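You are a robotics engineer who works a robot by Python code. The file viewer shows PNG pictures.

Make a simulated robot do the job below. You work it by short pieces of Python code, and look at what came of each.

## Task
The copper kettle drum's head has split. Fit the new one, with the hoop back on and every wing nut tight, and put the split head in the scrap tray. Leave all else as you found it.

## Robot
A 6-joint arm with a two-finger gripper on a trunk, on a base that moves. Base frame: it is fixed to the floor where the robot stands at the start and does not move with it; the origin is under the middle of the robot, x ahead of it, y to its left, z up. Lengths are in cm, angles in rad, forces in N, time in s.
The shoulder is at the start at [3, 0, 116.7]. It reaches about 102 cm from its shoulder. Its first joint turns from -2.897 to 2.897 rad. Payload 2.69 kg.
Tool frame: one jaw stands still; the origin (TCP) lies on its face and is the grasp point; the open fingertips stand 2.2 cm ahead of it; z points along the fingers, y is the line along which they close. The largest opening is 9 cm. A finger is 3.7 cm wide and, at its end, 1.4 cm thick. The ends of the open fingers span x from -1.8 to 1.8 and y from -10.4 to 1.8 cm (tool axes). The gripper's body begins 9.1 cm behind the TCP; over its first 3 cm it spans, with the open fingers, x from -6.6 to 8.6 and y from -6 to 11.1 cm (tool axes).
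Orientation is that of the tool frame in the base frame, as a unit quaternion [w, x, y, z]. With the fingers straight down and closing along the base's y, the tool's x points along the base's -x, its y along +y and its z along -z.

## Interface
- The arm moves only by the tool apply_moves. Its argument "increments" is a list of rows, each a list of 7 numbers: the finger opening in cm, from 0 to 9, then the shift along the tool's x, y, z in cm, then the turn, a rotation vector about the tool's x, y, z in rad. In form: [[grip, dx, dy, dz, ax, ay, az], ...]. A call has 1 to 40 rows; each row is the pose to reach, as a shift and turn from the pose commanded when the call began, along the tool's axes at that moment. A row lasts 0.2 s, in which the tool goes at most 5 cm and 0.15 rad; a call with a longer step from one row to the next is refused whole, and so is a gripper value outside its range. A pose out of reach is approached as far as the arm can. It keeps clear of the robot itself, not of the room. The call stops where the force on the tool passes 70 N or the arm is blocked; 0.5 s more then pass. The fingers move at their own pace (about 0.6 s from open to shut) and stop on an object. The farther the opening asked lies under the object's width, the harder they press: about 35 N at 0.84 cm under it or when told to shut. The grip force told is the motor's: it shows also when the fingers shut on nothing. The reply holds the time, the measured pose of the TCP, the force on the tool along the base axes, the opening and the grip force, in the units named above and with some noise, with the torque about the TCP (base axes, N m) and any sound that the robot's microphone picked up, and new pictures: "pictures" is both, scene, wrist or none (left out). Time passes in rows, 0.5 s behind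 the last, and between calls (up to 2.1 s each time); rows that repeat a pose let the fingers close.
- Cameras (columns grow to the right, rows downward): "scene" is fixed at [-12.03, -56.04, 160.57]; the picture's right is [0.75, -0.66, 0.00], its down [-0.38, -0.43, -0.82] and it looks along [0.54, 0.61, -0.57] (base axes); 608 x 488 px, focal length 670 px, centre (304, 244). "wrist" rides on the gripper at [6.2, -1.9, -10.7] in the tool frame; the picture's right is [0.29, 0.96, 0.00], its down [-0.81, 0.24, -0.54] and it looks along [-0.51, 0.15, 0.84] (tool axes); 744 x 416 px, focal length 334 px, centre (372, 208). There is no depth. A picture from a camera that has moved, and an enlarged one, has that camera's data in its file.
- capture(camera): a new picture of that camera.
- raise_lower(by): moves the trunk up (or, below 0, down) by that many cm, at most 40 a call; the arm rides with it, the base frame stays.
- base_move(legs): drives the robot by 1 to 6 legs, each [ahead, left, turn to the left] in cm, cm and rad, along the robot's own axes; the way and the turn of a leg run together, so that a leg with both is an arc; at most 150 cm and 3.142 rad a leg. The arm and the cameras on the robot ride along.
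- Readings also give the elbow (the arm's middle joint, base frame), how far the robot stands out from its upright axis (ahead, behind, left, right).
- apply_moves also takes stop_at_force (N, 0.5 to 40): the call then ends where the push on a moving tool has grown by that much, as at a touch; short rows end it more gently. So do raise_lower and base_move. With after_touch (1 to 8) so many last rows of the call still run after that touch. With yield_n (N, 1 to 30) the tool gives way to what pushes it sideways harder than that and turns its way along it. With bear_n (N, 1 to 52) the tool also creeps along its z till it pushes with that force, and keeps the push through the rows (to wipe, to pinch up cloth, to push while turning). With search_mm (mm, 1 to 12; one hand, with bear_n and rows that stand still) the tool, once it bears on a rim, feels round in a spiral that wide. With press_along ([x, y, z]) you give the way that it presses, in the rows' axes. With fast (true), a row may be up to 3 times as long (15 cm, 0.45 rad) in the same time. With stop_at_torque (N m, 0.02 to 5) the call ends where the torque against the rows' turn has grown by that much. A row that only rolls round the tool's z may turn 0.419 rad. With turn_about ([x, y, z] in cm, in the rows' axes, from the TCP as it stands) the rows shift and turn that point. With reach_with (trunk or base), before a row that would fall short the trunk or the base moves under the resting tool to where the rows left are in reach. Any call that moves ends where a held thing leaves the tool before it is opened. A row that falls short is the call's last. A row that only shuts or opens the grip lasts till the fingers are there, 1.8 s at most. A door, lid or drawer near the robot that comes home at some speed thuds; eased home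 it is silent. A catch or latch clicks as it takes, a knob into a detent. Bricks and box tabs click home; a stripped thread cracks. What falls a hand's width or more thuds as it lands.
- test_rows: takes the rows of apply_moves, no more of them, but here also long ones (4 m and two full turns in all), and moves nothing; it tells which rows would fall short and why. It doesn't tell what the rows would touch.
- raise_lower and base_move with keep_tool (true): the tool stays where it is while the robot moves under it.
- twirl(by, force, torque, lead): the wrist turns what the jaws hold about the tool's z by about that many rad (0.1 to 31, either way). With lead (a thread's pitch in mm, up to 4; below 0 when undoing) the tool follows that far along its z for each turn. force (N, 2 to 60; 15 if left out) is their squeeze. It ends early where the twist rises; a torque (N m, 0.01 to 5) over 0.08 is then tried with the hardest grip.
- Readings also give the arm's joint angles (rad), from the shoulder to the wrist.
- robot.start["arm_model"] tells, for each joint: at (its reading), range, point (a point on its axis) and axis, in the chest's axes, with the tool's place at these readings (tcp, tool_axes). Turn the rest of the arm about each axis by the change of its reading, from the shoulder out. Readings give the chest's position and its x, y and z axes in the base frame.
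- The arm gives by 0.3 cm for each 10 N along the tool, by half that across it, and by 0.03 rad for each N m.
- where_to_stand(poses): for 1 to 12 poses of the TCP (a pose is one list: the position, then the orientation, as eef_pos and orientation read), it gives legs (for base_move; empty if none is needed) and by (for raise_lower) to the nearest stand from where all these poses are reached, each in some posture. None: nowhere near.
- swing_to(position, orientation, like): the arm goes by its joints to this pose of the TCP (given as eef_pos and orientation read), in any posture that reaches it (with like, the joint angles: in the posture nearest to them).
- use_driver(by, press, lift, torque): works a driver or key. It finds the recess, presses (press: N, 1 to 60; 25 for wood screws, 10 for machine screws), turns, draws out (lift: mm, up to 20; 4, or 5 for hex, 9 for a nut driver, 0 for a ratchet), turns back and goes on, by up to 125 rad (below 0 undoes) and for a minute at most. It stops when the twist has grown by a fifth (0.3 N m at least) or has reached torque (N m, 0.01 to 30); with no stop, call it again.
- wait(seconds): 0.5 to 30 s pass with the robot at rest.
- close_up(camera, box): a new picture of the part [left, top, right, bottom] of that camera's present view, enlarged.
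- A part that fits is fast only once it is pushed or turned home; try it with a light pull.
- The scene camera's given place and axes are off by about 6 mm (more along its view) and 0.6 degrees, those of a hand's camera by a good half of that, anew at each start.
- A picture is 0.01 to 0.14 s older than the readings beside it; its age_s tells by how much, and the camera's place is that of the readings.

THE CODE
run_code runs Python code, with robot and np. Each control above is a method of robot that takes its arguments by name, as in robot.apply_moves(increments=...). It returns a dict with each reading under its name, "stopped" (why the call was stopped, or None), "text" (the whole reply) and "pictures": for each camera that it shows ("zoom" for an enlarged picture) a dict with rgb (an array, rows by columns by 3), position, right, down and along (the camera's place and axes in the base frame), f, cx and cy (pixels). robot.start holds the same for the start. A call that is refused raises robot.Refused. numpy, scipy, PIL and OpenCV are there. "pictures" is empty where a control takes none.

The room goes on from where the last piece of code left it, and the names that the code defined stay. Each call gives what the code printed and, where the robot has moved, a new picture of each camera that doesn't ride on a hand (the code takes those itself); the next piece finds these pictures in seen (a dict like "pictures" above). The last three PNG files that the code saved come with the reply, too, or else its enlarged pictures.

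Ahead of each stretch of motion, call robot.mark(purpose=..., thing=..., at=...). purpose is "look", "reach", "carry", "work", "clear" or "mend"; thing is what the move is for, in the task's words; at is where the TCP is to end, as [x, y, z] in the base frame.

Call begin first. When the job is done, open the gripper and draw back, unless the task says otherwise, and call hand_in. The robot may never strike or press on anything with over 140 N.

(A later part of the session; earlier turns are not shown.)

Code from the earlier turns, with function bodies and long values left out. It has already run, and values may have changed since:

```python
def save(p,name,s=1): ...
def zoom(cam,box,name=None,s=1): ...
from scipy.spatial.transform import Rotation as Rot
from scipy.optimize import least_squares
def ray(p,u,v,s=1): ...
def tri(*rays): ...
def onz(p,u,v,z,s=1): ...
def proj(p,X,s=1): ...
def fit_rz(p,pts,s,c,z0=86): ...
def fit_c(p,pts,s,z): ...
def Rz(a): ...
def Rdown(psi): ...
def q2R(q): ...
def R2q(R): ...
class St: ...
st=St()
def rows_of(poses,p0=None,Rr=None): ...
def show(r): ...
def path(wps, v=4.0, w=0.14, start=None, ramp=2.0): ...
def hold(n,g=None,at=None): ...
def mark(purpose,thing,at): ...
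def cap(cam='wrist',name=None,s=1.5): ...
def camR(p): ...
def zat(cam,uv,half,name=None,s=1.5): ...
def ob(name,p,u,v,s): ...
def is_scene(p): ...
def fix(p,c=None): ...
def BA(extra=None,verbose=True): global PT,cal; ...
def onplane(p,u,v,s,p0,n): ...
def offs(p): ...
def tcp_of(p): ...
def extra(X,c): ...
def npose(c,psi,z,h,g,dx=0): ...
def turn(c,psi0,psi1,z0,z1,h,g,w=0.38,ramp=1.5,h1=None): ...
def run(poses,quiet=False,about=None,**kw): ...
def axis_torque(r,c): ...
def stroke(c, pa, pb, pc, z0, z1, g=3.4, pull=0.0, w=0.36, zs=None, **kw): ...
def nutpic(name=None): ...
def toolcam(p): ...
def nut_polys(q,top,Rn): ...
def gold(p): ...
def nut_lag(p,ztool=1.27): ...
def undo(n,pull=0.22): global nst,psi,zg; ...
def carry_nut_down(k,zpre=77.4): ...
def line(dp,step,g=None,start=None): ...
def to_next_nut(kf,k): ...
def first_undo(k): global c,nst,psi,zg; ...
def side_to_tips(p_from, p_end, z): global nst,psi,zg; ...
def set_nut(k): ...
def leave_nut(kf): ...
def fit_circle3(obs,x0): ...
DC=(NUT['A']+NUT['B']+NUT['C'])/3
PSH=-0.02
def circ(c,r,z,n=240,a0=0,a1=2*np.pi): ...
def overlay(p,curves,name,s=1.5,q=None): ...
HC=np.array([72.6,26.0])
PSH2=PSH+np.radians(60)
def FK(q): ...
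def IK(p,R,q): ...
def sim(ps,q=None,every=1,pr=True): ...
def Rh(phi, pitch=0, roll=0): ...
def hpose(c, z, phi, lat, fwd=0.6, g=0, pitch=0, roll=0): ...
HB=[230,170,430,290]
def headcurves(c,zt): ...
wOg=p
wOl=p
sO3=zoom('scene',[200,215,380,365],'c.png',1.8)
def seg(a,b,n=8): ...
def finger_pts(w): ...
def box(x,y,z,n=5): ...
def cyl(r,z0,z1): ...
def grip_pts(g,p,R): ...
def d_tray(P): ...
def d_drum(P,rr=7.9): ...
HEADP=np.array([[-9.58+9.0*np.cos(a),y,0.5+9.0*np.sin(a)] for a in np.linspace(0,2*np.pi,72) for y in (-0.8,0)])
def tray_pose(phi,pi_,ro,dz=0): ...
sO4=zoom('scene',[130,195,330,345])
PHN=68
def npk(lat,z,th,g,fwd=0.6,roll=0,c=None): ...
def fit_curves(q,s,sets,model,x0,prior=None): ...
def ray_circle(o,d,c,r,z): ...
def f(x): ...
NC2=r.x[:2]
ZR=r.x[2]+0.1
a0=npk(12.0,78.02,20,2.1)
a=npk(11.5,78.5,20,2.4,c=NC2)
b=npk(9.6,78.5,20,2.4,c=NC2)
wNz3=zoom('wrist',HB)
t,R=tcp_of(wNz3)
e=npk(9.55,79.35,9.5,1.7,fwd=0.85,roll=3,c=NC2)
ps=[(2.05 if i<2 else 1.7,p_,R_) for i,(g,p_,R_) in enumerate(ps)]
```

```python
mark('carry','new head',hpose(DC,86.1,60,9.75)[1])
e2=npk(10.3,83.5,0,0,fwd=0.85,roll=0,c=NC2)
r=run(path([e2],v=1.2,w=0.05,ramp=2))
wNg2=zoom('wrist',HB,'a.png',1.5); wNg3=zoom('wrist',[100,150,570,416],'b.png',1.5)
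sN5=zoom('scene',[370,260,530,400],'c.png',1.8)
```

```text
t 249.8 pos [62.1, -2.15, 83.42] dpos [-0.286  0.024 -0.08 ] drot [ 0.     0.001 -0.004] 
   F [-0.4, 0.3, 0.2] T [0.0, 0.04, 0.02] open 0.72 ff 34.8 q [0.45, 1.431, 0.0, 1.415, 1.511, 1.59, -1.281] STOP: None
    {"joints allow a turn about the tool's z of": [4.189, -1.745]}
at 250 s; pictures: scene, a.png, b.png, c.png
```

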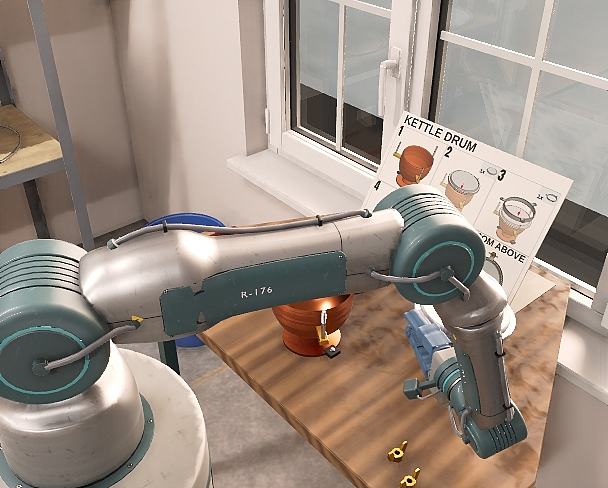

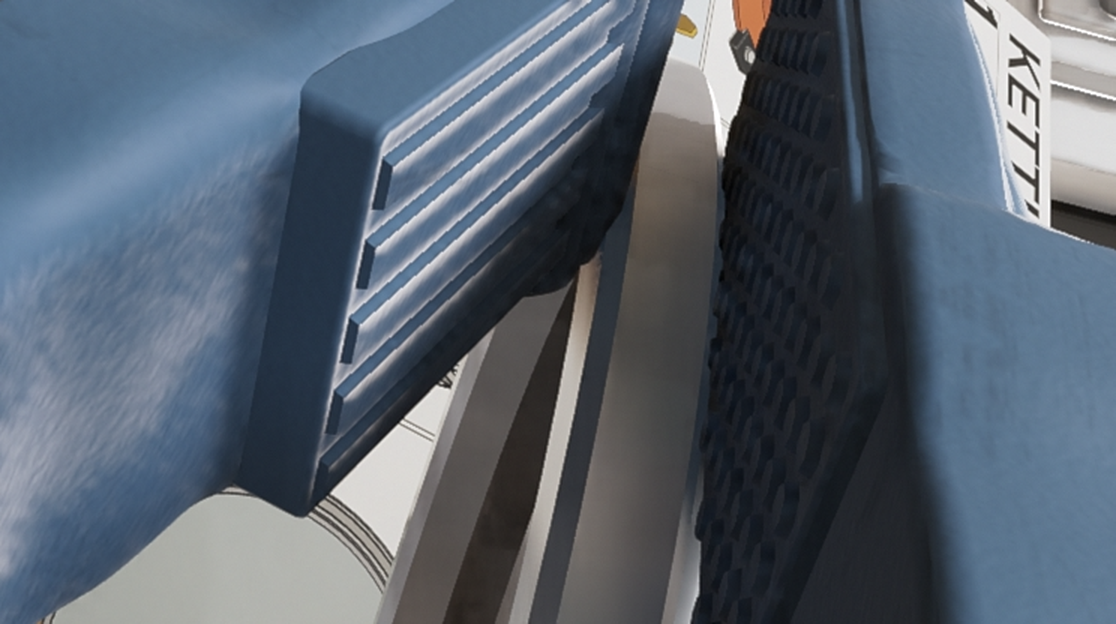

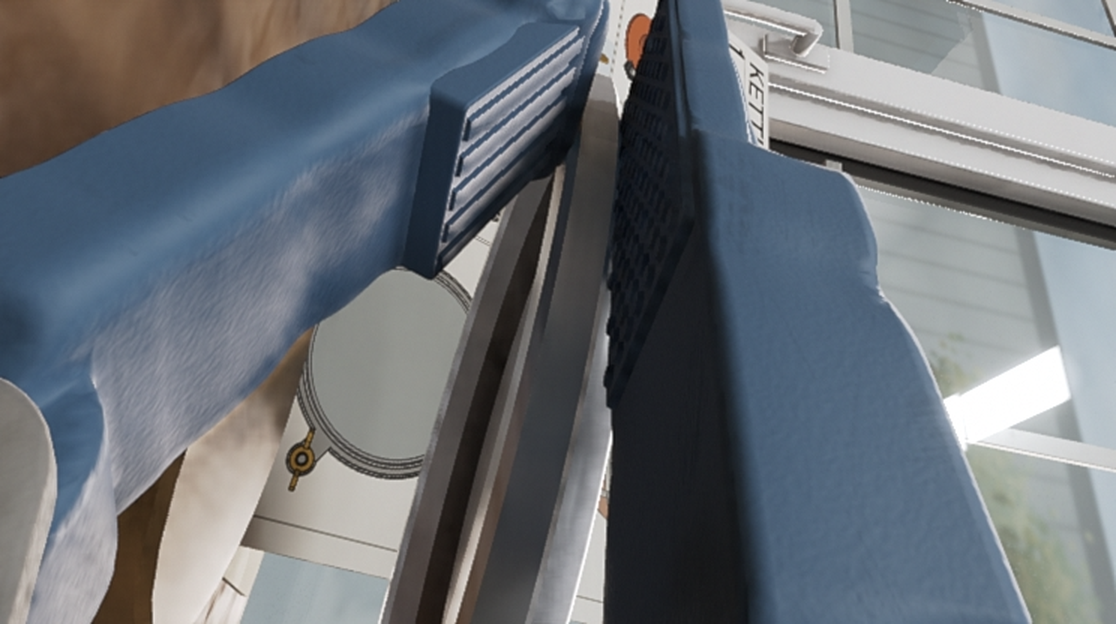

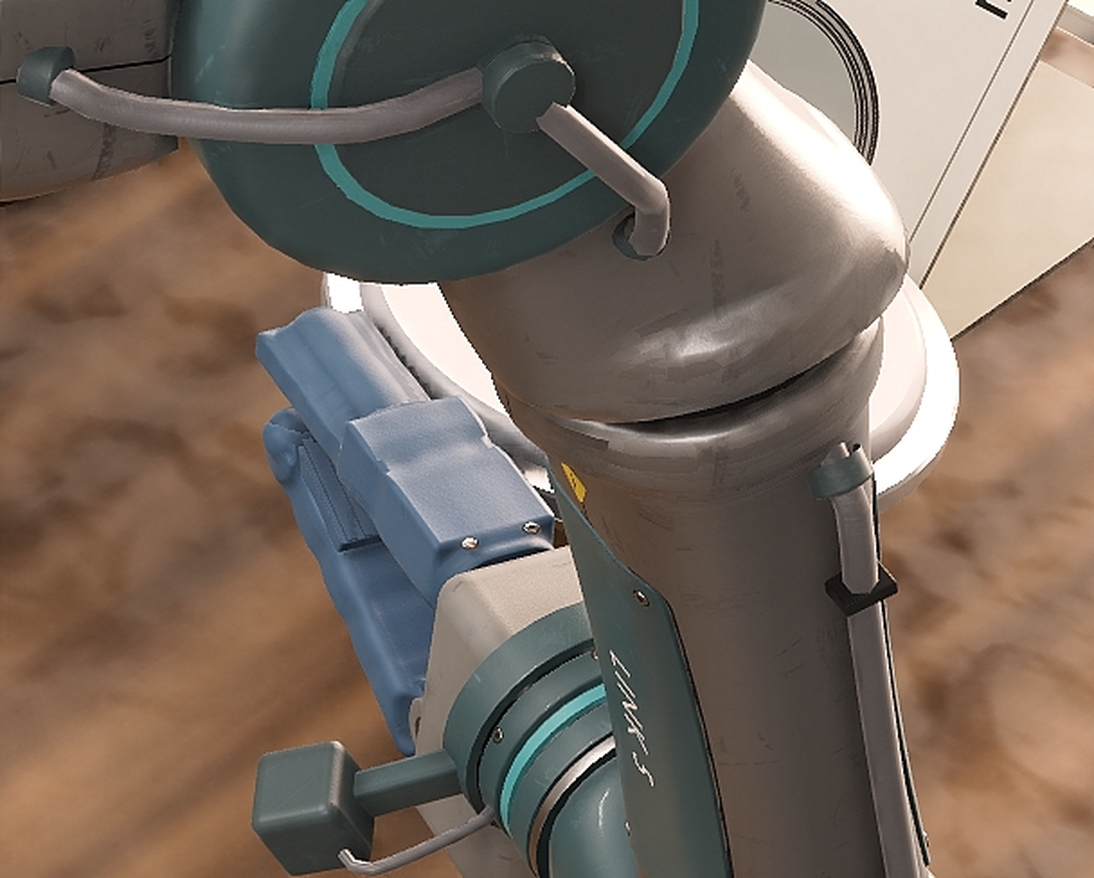

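```python
HN=np.array([-9.85,-0.55,0.9])
def hput(z,phi=60,roll=-3.5,pitch=0,c=None,g=0):
    R=Rh(phi,pitch,roll); c=DC if c is None else c
    return (g,np.r_[c,z]-R@HN,R)
ov=hput(91.0)
ps=path([(0,[59,1,95],Rh(67,0,-2)),(0,[46,16.5,97.3],Rh(61,0,-3.5)),(0,ov[1]+[-0.5,0.2,3],ov[2]),(0,ov[1]+[-0.2,0.1,0],ov[2])],v=2.6,ramp=3)
HP2=(HEADP-[-0.6,0,0])@Rz(np.radians(3.5)).T+[-0.87,0,0.4]
cl=np.array([[d_drum(grip_pts(*x)).min(),d_drum(HP2@x[2].T+x[1]).min()] for x in ps]); print(cl.T)
assert cl[:-6].min()>1.5
r=run(ps)
wP1=zoom('wrist',HB,'a.png',1.5); wP1b=zoom('wrist',[100,150,570,416],'b.png',1.5)
sP1=zoom('scene',[245,225,375,335],'c.png',2)
```

```text
[[ 8.904  8.739  8.375  8.191  8.018  7.832  7.43   6.646  6.096  4.261  2.6    2.071  1.977  2.303  3.705  4.614  3.429  1.87   0.906  0.605]
 [10.468 10.299  9.916  9.463  9.394  9.561  9.341  8.3    7.389  6.881  6.798  6.978  7.173  7.312  7.395  6.605  4.826  2.822  1.751  1.476]]
t 255.0 pos [43.74, 19.59, 90.85] dpos [-0.178  0.299 -0.098] drot [ 0.001  0.001 -0.002] 
   F [0.1, 0.3, -0.5] T [0.04, 0.05, -0.04] open 0.72 ff 34.6 q [0.04, 1.218, 0.0, 2.323, 2.023, 1.758, -1.991] STOP: None
    {"joints allow a turn about the tool's z of": [4.887, -0.873]}
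at 255 s; pictures: scene, a.png, b.png, c.png
```

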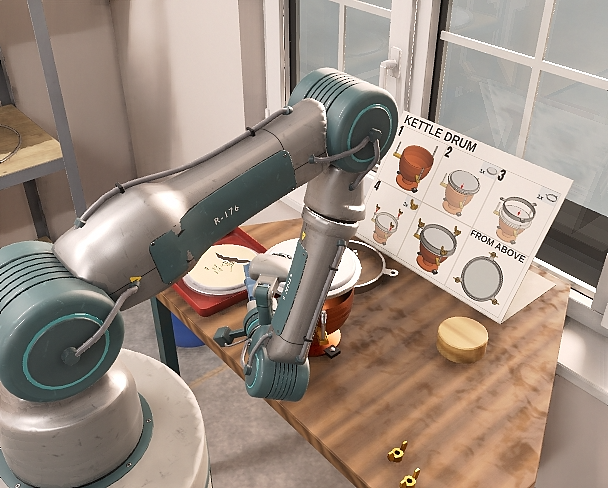

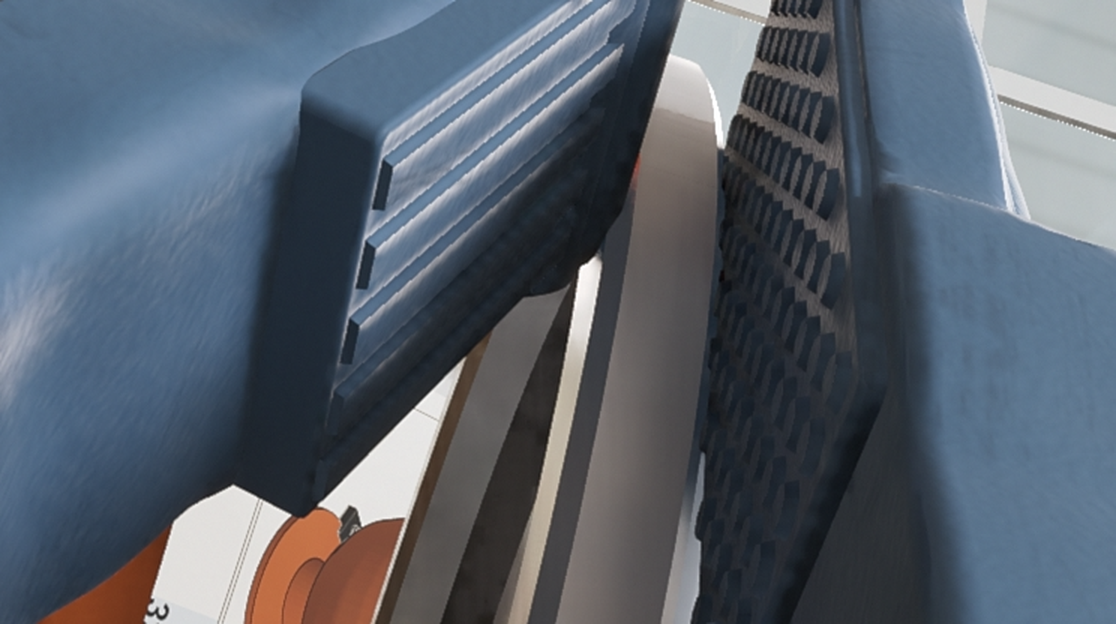

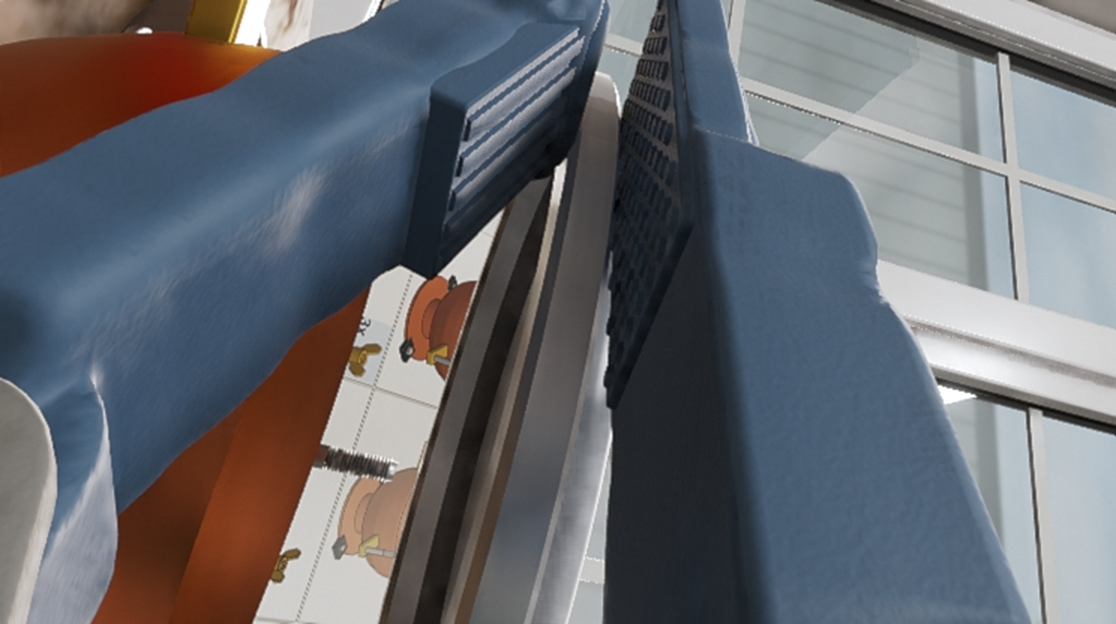

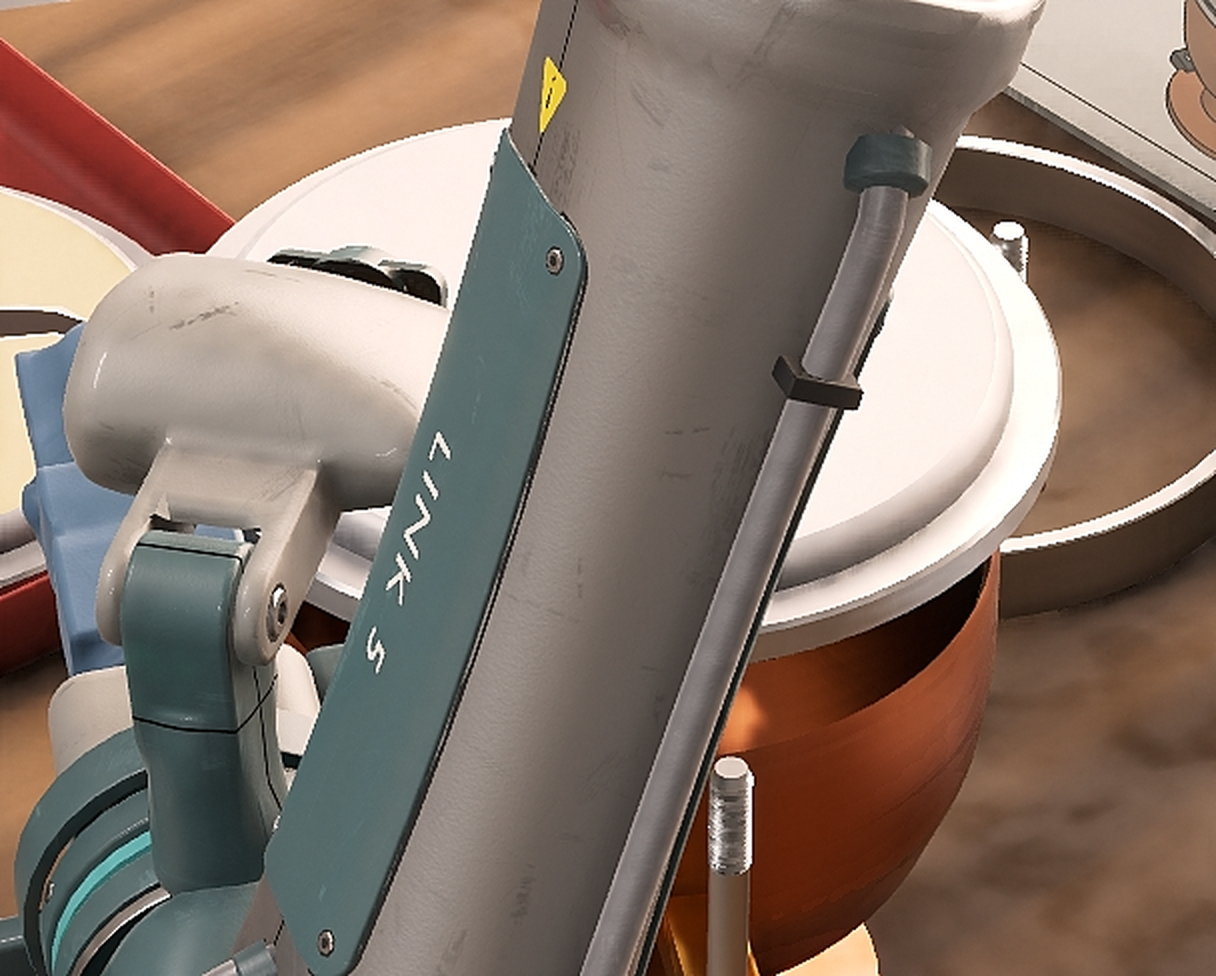

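```python
def fit_head(top,bot,x0):
    def rc(o,d,x,dz):
        Rr=Rot.from_rotvec([x[3],x[4],0]).as_matrix(); return ray_circle(Rr.T@(o-x[:3]),Rr.T@d,[0,0],9.0,dz)
    x0=np.array(x0,float); sc=np.array([1,1,1,.1,.1])
    def f(y):
        x=x0+(y-1)*sc; return [rc(*a,x,-0.1) for a in top]+[rc(*a,x,-0.74) for a in bot]
    r=least_squares(f,np.ones(5),diff_step=0.01); return x0+(r.x-1)*sc,r.fun
qs,qw=fix(sP1),fix(wP1)
xN,fN_=fit_head([ray(qs,*u,2) for u in [(210,252),(270,197),(1000,250),(1059,385),(1020,515),(900,593),(770,630),(320,585)]]+[ray(qw,*u,1.5) for u in [(716,150),(713,240),(690,430),(662,622),(697,66)]],
 [ray(qs,*u,2) for u in [(760,660),(900,618),(1000,548),(310,603)]]+[ray(qw,*u,1.5) for u in [(641,140),(615,295),(590,430),(556,622),(470,352),(430,465),(377,620)]],[53,15,91,0,0]); print(xN,fN_)
qs,qw=fix(sO3),fix(wOl)
xO,fO=fit_head([ray(qs,*u,1.8) for u in [(420,285),(470,243),(930,295),(968,380),(930,470),(850,522),(795,538)]]+[ray(qw,*u,1.5) for u in [(728,150),(722,260),(700,430),(673,622),(712,45)]],
 [ray(qs,*u,1.8) for u in [(790,556),(870,530),(940,480)]]+[ray(qw,*u,1.5) for u in [(645,150),(620,300),(595,440),(563,622),(530,296),(490,445),(440,622)]],[53,15,88.5,0,0]); print(xO,fO)
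print('old: tcp shift since grip',tcp_of(wOl)[0]-tcp_of(wOg)[0],'DC',DC)
t,R=tcp_of(wP1); print(R.T@(xN[:3]-t),t-st.p)
print('kettle rim',fit_c(fix(sO4),[(766,520),(790,455),(870,402),(980,384),(800,590),(900,645),(1000,660),(1090,400)],1.8,86.8))
```

```text
[52.725 15.153 90.828 -0.002  0.02 ] [0.052 0.063 0.031 0.135 0.128 0.031 0.05  0.036 0.003 0.006 0.007 0.038 0.083 0.032 0.008 0.04  0.03  0.008 0.023 0.019 0.029 0.018 0.014 0.017]
[52.671 14.798 88.546 -0.009  0.015] [0.11  0.074 0.059 0.064 0.015 0.01  0.065 0.022 0.014 0.016 0.017 0.007 0.086 0.018 0.106 0.023 0.012 0.023 0.014 0.007 0.044 0.006]
old: tcp shift since grip [-0.07  -0.094  2.64 ] DC [53.112 15.038]
[-9.735 -0.667  0.757] [-0.015  0.099 -0.044]
kettle rim (array([52.899, 15.161,  7.306]), np.float64(0.11134355668562534))
at 255 s; pictures: none, as the robot has not moved
```

```python
p1=st.p+[0.17,-0.22,0]
ps=path([(0,p1+[0,0,-1.5],st.R),(0,p1+[0,0,-3.0],st.R)],v=0.5,ramp=0); ps+=line([0,0,-1.9],0.2,start=ps[-1])
cmdR=st.R.copy()
r=run(ps,stop_at_force=2.5); print(st.p)
wP2=zoom('wrist',HB,'a.png',1.5); print(tcp_of(wP2)[0],tcp_of(wOg)[0])
wP2b=zoom('wrist',[100,150,570,416],'b.png',1.5)
sP2=zoom('scene',[200,215,380,365],'c.png',1.8)
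```

```text
t 258.8 pos [43.86, 19.13, 86.1] dpos [-0.228  0.059  0.052] drot [ 0.002 -0.004 -0.   ] 
   F [-0.1, 0.2, -0.4] T [0.0, -0.1, 0.03] open 0.72 ff 34.3 q [0.052, 1.346, 0.0, 2.215, 2.004, 1.763, -2.016] STOP: None
    {"joints allow a turn about the tool's z of": [4.887, -0.873]}
[44.088 19.071 86.048]
[43.959 19.163 86.074] [44.546 19.361 85.991]
at 259 s; pictures: scene, a.png, b.png, c.png
```

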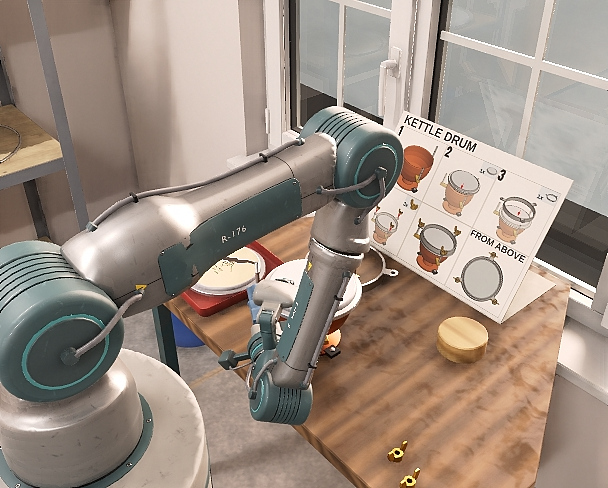

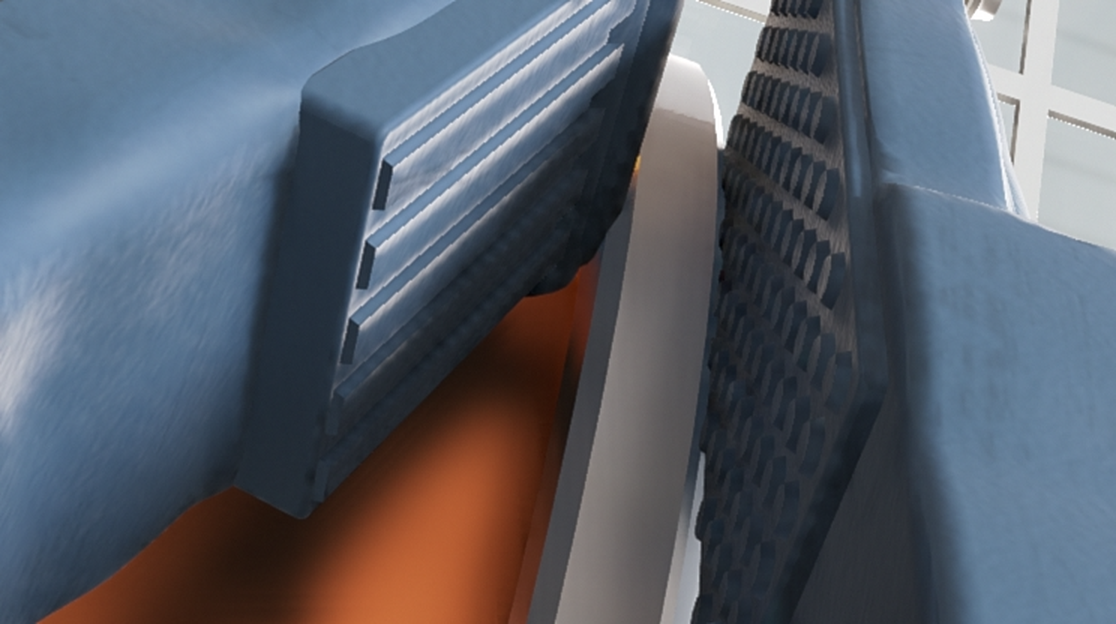

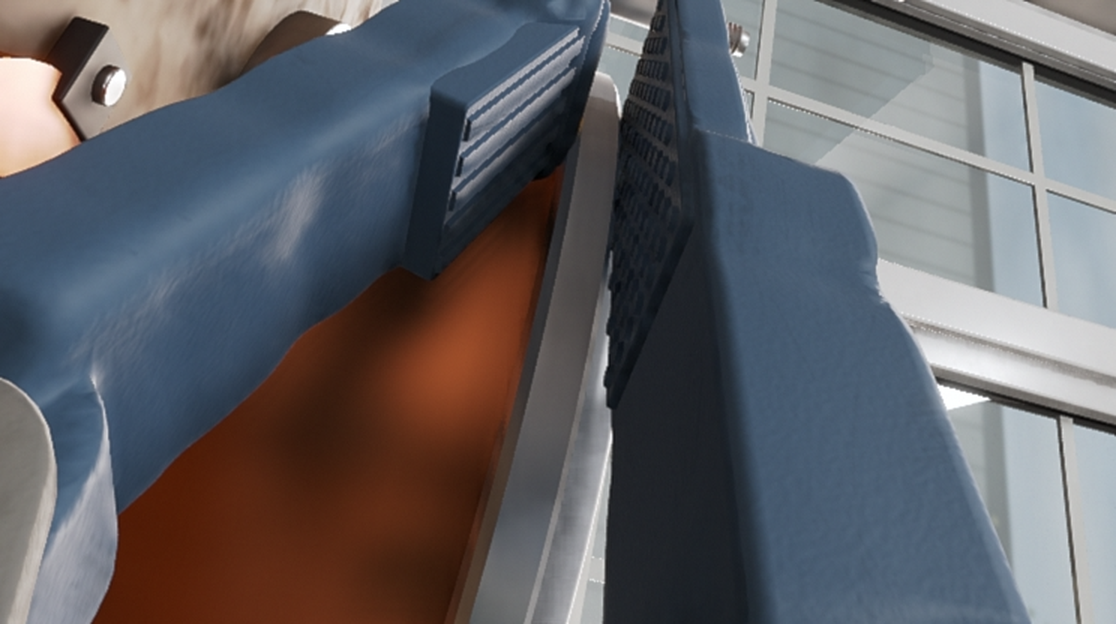

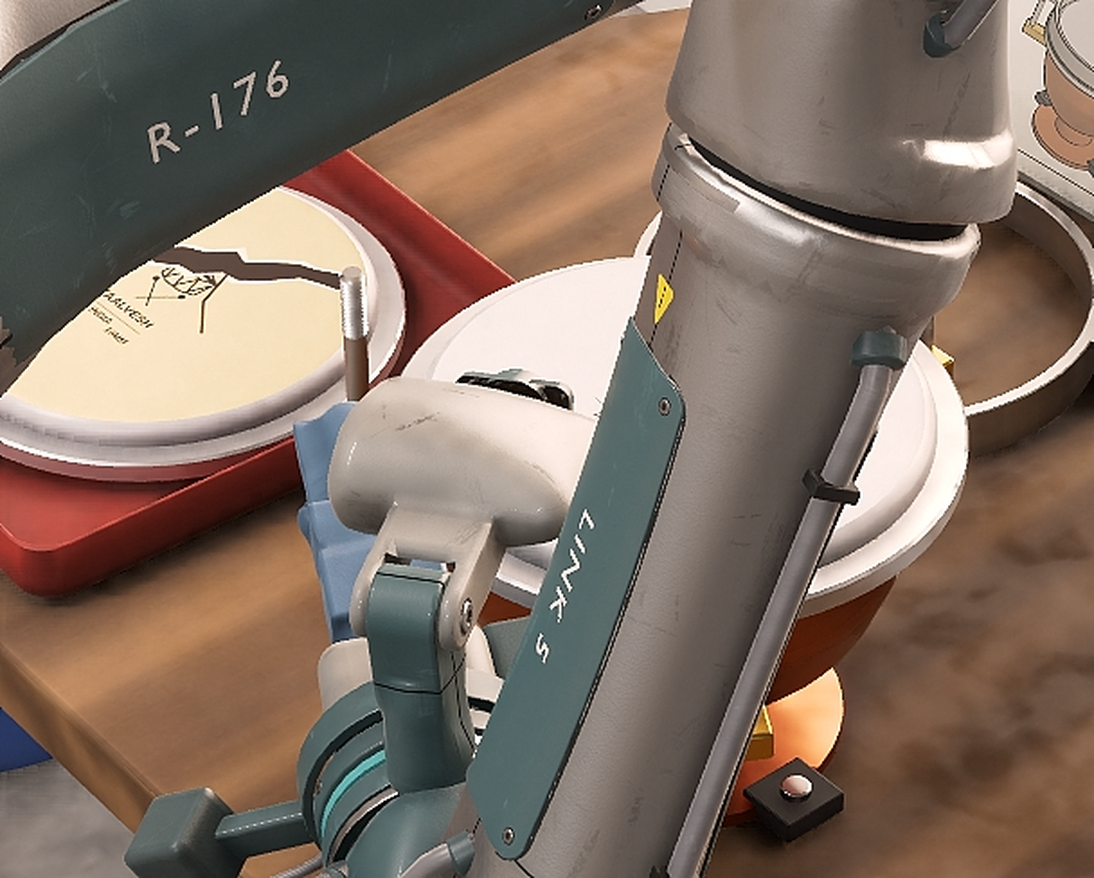

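```python
out=Rh(60)[:,0]
mark('clear','new head',st.p+out*2.6)
ps=hold(2,1.8)+path([(1.8,st.p+out*0.3+[0,0,0.3],st.R),(1.8,st.p+out*2.6+[0,0,0.45],st.R)],v=0.7,ramp=1)
r=run(ps)
p=zoom('wrist',HB); overlay(p,headcurves(DC,85.93),'a.png')
mark('reach','hoop',npose(HC,PSH2,76.1,8.72,0)[1])
ps=path([(1.6,[41.7,21.5,94],Rh(66,8)),(1.6,[52,27,100],Rh(110,55)),(1.6,[63.3,30.3,95],Rdown(PSH2-0.2)),npose(HC,PSH2,79.5,9.0,1.6)],w=0.125,ramp=2.5)
cl=np.array([d_drum(grip_pts(*x),9.05).min() for x in ps]); print(cl)
assert cl[3:].min()>0.9
r=run(ps)
wH6=cap('wrist','b.png'); print(tcp_of(wH6)[0]-st.p)
sP3=zoom('scene',[248,226,372,326],'c.png',2)
```

```text
t 261.1 pos [41.63, 20.46, 86.42] dpos [-0.207  0.089 -0.078] drot [ 0.001 -0.004  0.   ] 
   F [0.5, 0.1, -0.5] T [-0.04, 0.03, 0.03] open 1.76 ff 0.0 q [0.007, 1.356, 0.0, 2.272, 2.033, 1.808, -2.068] STOP: None
    {"joints allow a turn about the tool's z of": [5.061, -0.873]}
[1.462 1.711 3.105 4.45  5.163 5.274 5.548 6.055 6.556 6.993 7.461 8.104 8.923 9.982 9.915 9.842 9.87  9.9   9.293 8.429 8.61  5.194 3.176 2.622]
t 267.1 pos [64.57, 30.63, 79.51] dpos [-0.327 -0.025  0.01 ] drot [-0.     0.004  0.002] 
   F [0.6, 0.0, -0.3] T [-0.02, -0.03, 0.01] open 1.76 ff 0.1 q [-0.461, 1.208, 0.0, 1.154, 0.002, 0.778, -0.571] STOP: None
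    {"joints allow a turn about the tool's z of": [3.491, -2.443]}
[-0.155  0.048 -0.014]
at 267 s; pictures: scene, a.png, b.png, c.png
```

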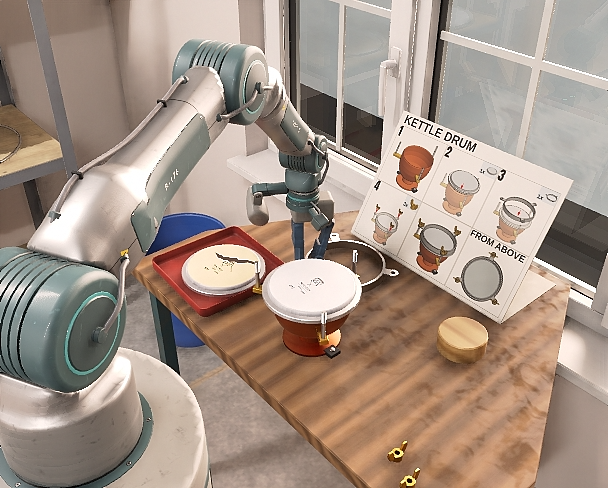

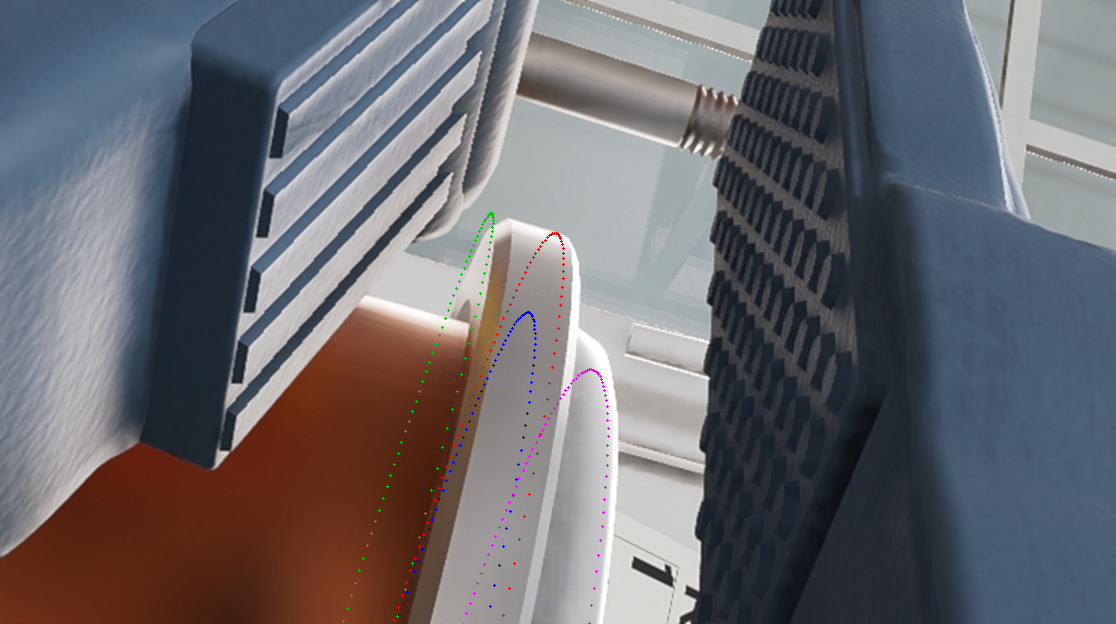

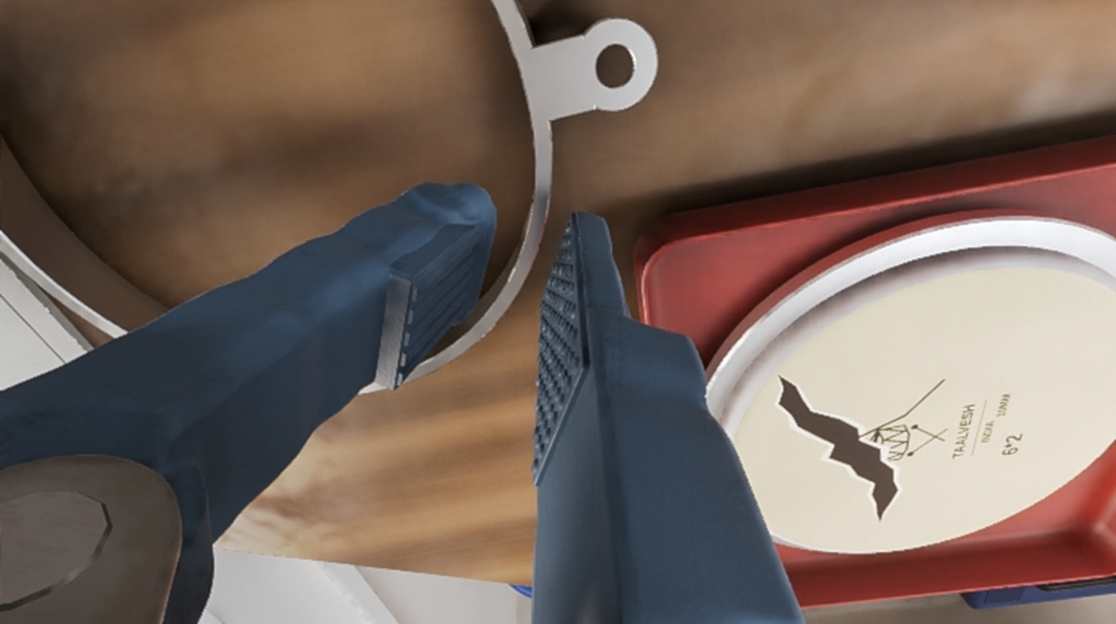

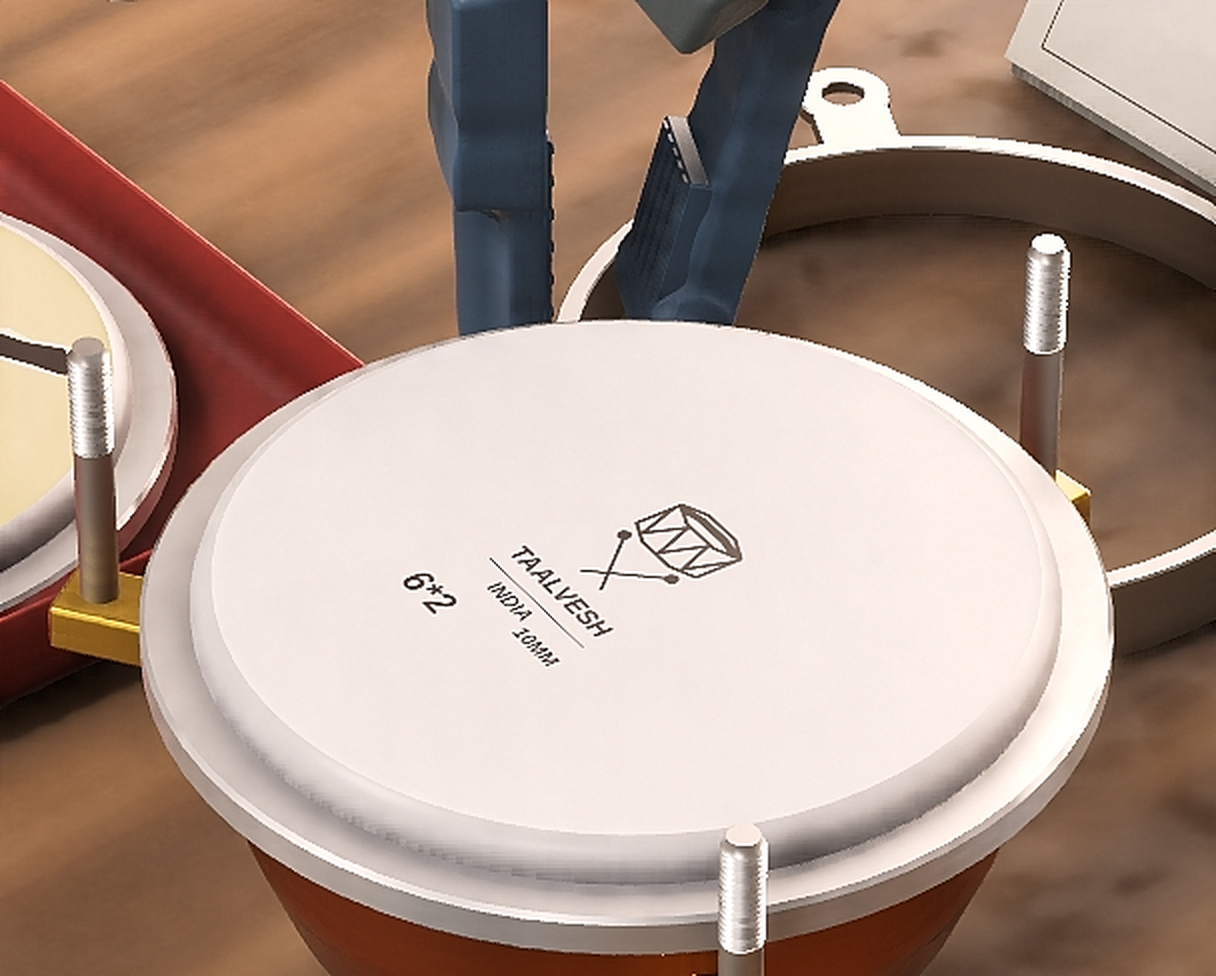

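```python
a=npose(HC,PSH2,76.6,8.78,1.5)
ps=path([a],v=0.5,ramp=1)+line([0,0,-0.8],0.14,start=a)
r=run(ps,stop_at_force=2.5); print(st.p)
zt=st.p[2]; _,st.p,st.R=npose(HC,PSH2,zt,8.78,0)
assert zt<76.2
r=run([npose(HC,PSH2,zt,8.7,0)]*4)
wH7=cap('wrist','a.png'); nutpic('b.png'); print(tcp_of(wH7)[0])
```

```text
t 270.0 pos [65.0, 30.58, 76.27] dpos [-0.086 -0.03   0.047] drot [-0.    -0.001 -0.   ] 
   F [-0.1, -0.1, -1.1] T [0.01, 0.02, -0.01] open 1.45 ff 0.0 q [-0.459, 1.278, 0.0, 1.1, 0.002, 0.766, -0.572] STOP: stopped in row 12: the force on the tool changed by as much as was asked; the commanded pose now lies on the row's line, as far along as the tool got
    {"joints allow a turn about the tool's z of": [3.491, -2.443], 'stopped in row 12': "the force on the tool changed by as much as was asked; the commanded pose now lies on the row's line, as far along as the tool got"}
[65.086 30.61  76.223]
Traceback (most recent call last):
  File "code62", line 5, in <module>
    assert zt<76.2
           ^^^^^^^
AssertionError
at 270 s; pictures: scene
```

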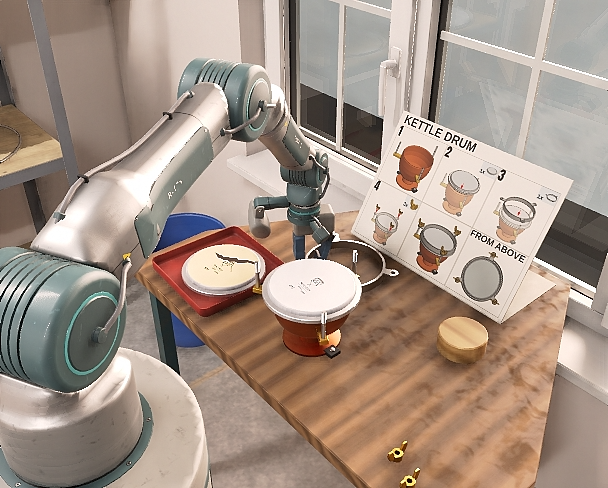

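```python
r=run([npose(HC,PSH2,76.1,8.72,1.5)]+[npose(HC,PSH2,76.08,8.7,0)]*3)
wH7=cap('wrist','a.png'); nutpic('b.png'); print(tcp_of(wH7)[0])
```

```text
t 271.1 pos [65.02, 30.58, 76.25] dpos [-0.134  0.08   0.17 ] drot [0.004 0.    0.004] 
   F [-0.7, -0.3, 3.6] T [0.13, 0.18, -0.02] open 0.56 ff 34.1 q [-0.457, 1.276, 0.0, 1.103, 0.007, 0.757, -0.578] STOP: None
    {'mean force': [0.16, 0.18, 3.45], "joints allow a turn about the tool's z of": [3.491, -2.443]}
[65.089 30.701 76.275]
at 271 s; pictures: scene, a.png, b.png
```

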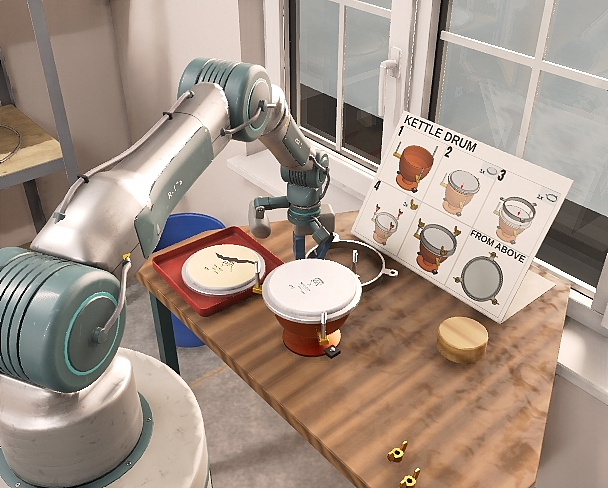

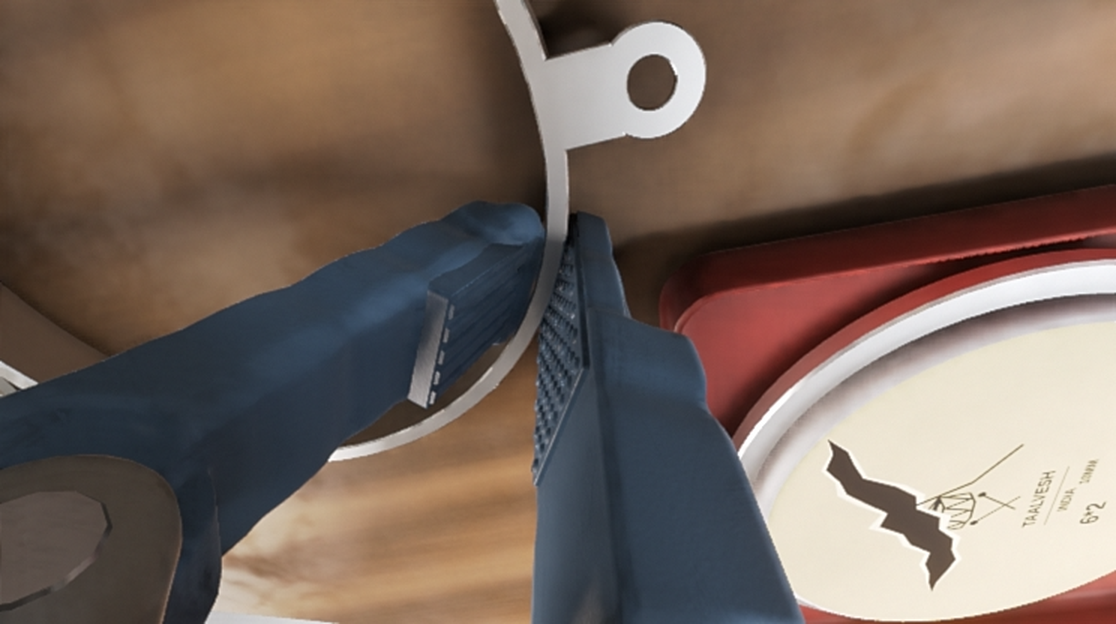

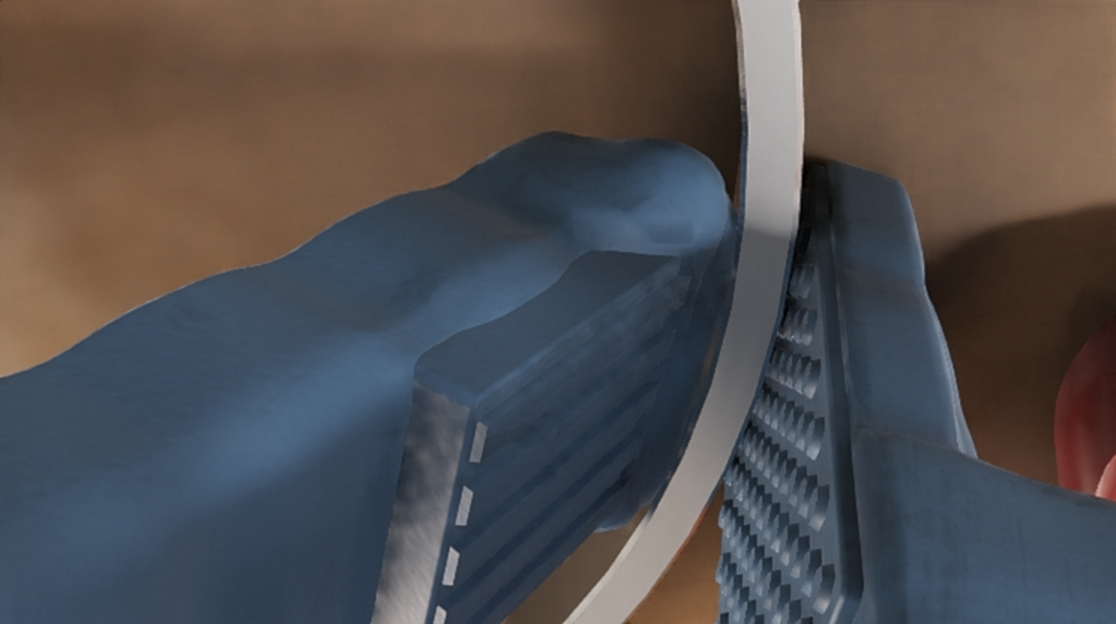

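```python
mark('carry','hoop',npose(DC,PSH,88.2,8.72,0)[1])
ps=path([npose(HC,PSH2,89,8.72,0),npose(HC-[0.8,0.4],PSH2-0.05,93.8,8.72,0),npose(DC+[1,0.7],PSH+0.05,94.6,8.72,0),npose(DC,PSH,92.5,8.72,0),npose(DC,PSH,90.4,8.72,0)],v=2.5,w=0.11,ramp=3.5)
r=run(ps)
wH8=cap('wrist','a.png'); print(tcp_of(wH8)[0]); wH8z=zoom('wrist',[350,0,500,100],'b.png',1.5)
sH8=zoom('scene',[248,226,372,326],'c.png',2)
```

```text
t 275.8 pos [53.04, 23.7, 90.53] dpos [-0.246 -0.056  0.13 ] drot [ 0.002 -0.    -0.002] 
   F [0.2, 0.3, -4.5] T [0.34, 0.03, 0.0] open 0.56 ff 34.4 q [-0.443, 0.757, 0.0, 1.792, 0.003, 0.586, 0.463] STOP: None
    {"joints allow a turn about the tool's z of": [2.443, -3.491]}
[53.074 23.735 90.432]
at 276 s; pictures: scene, a.png, b.png, c.png
```

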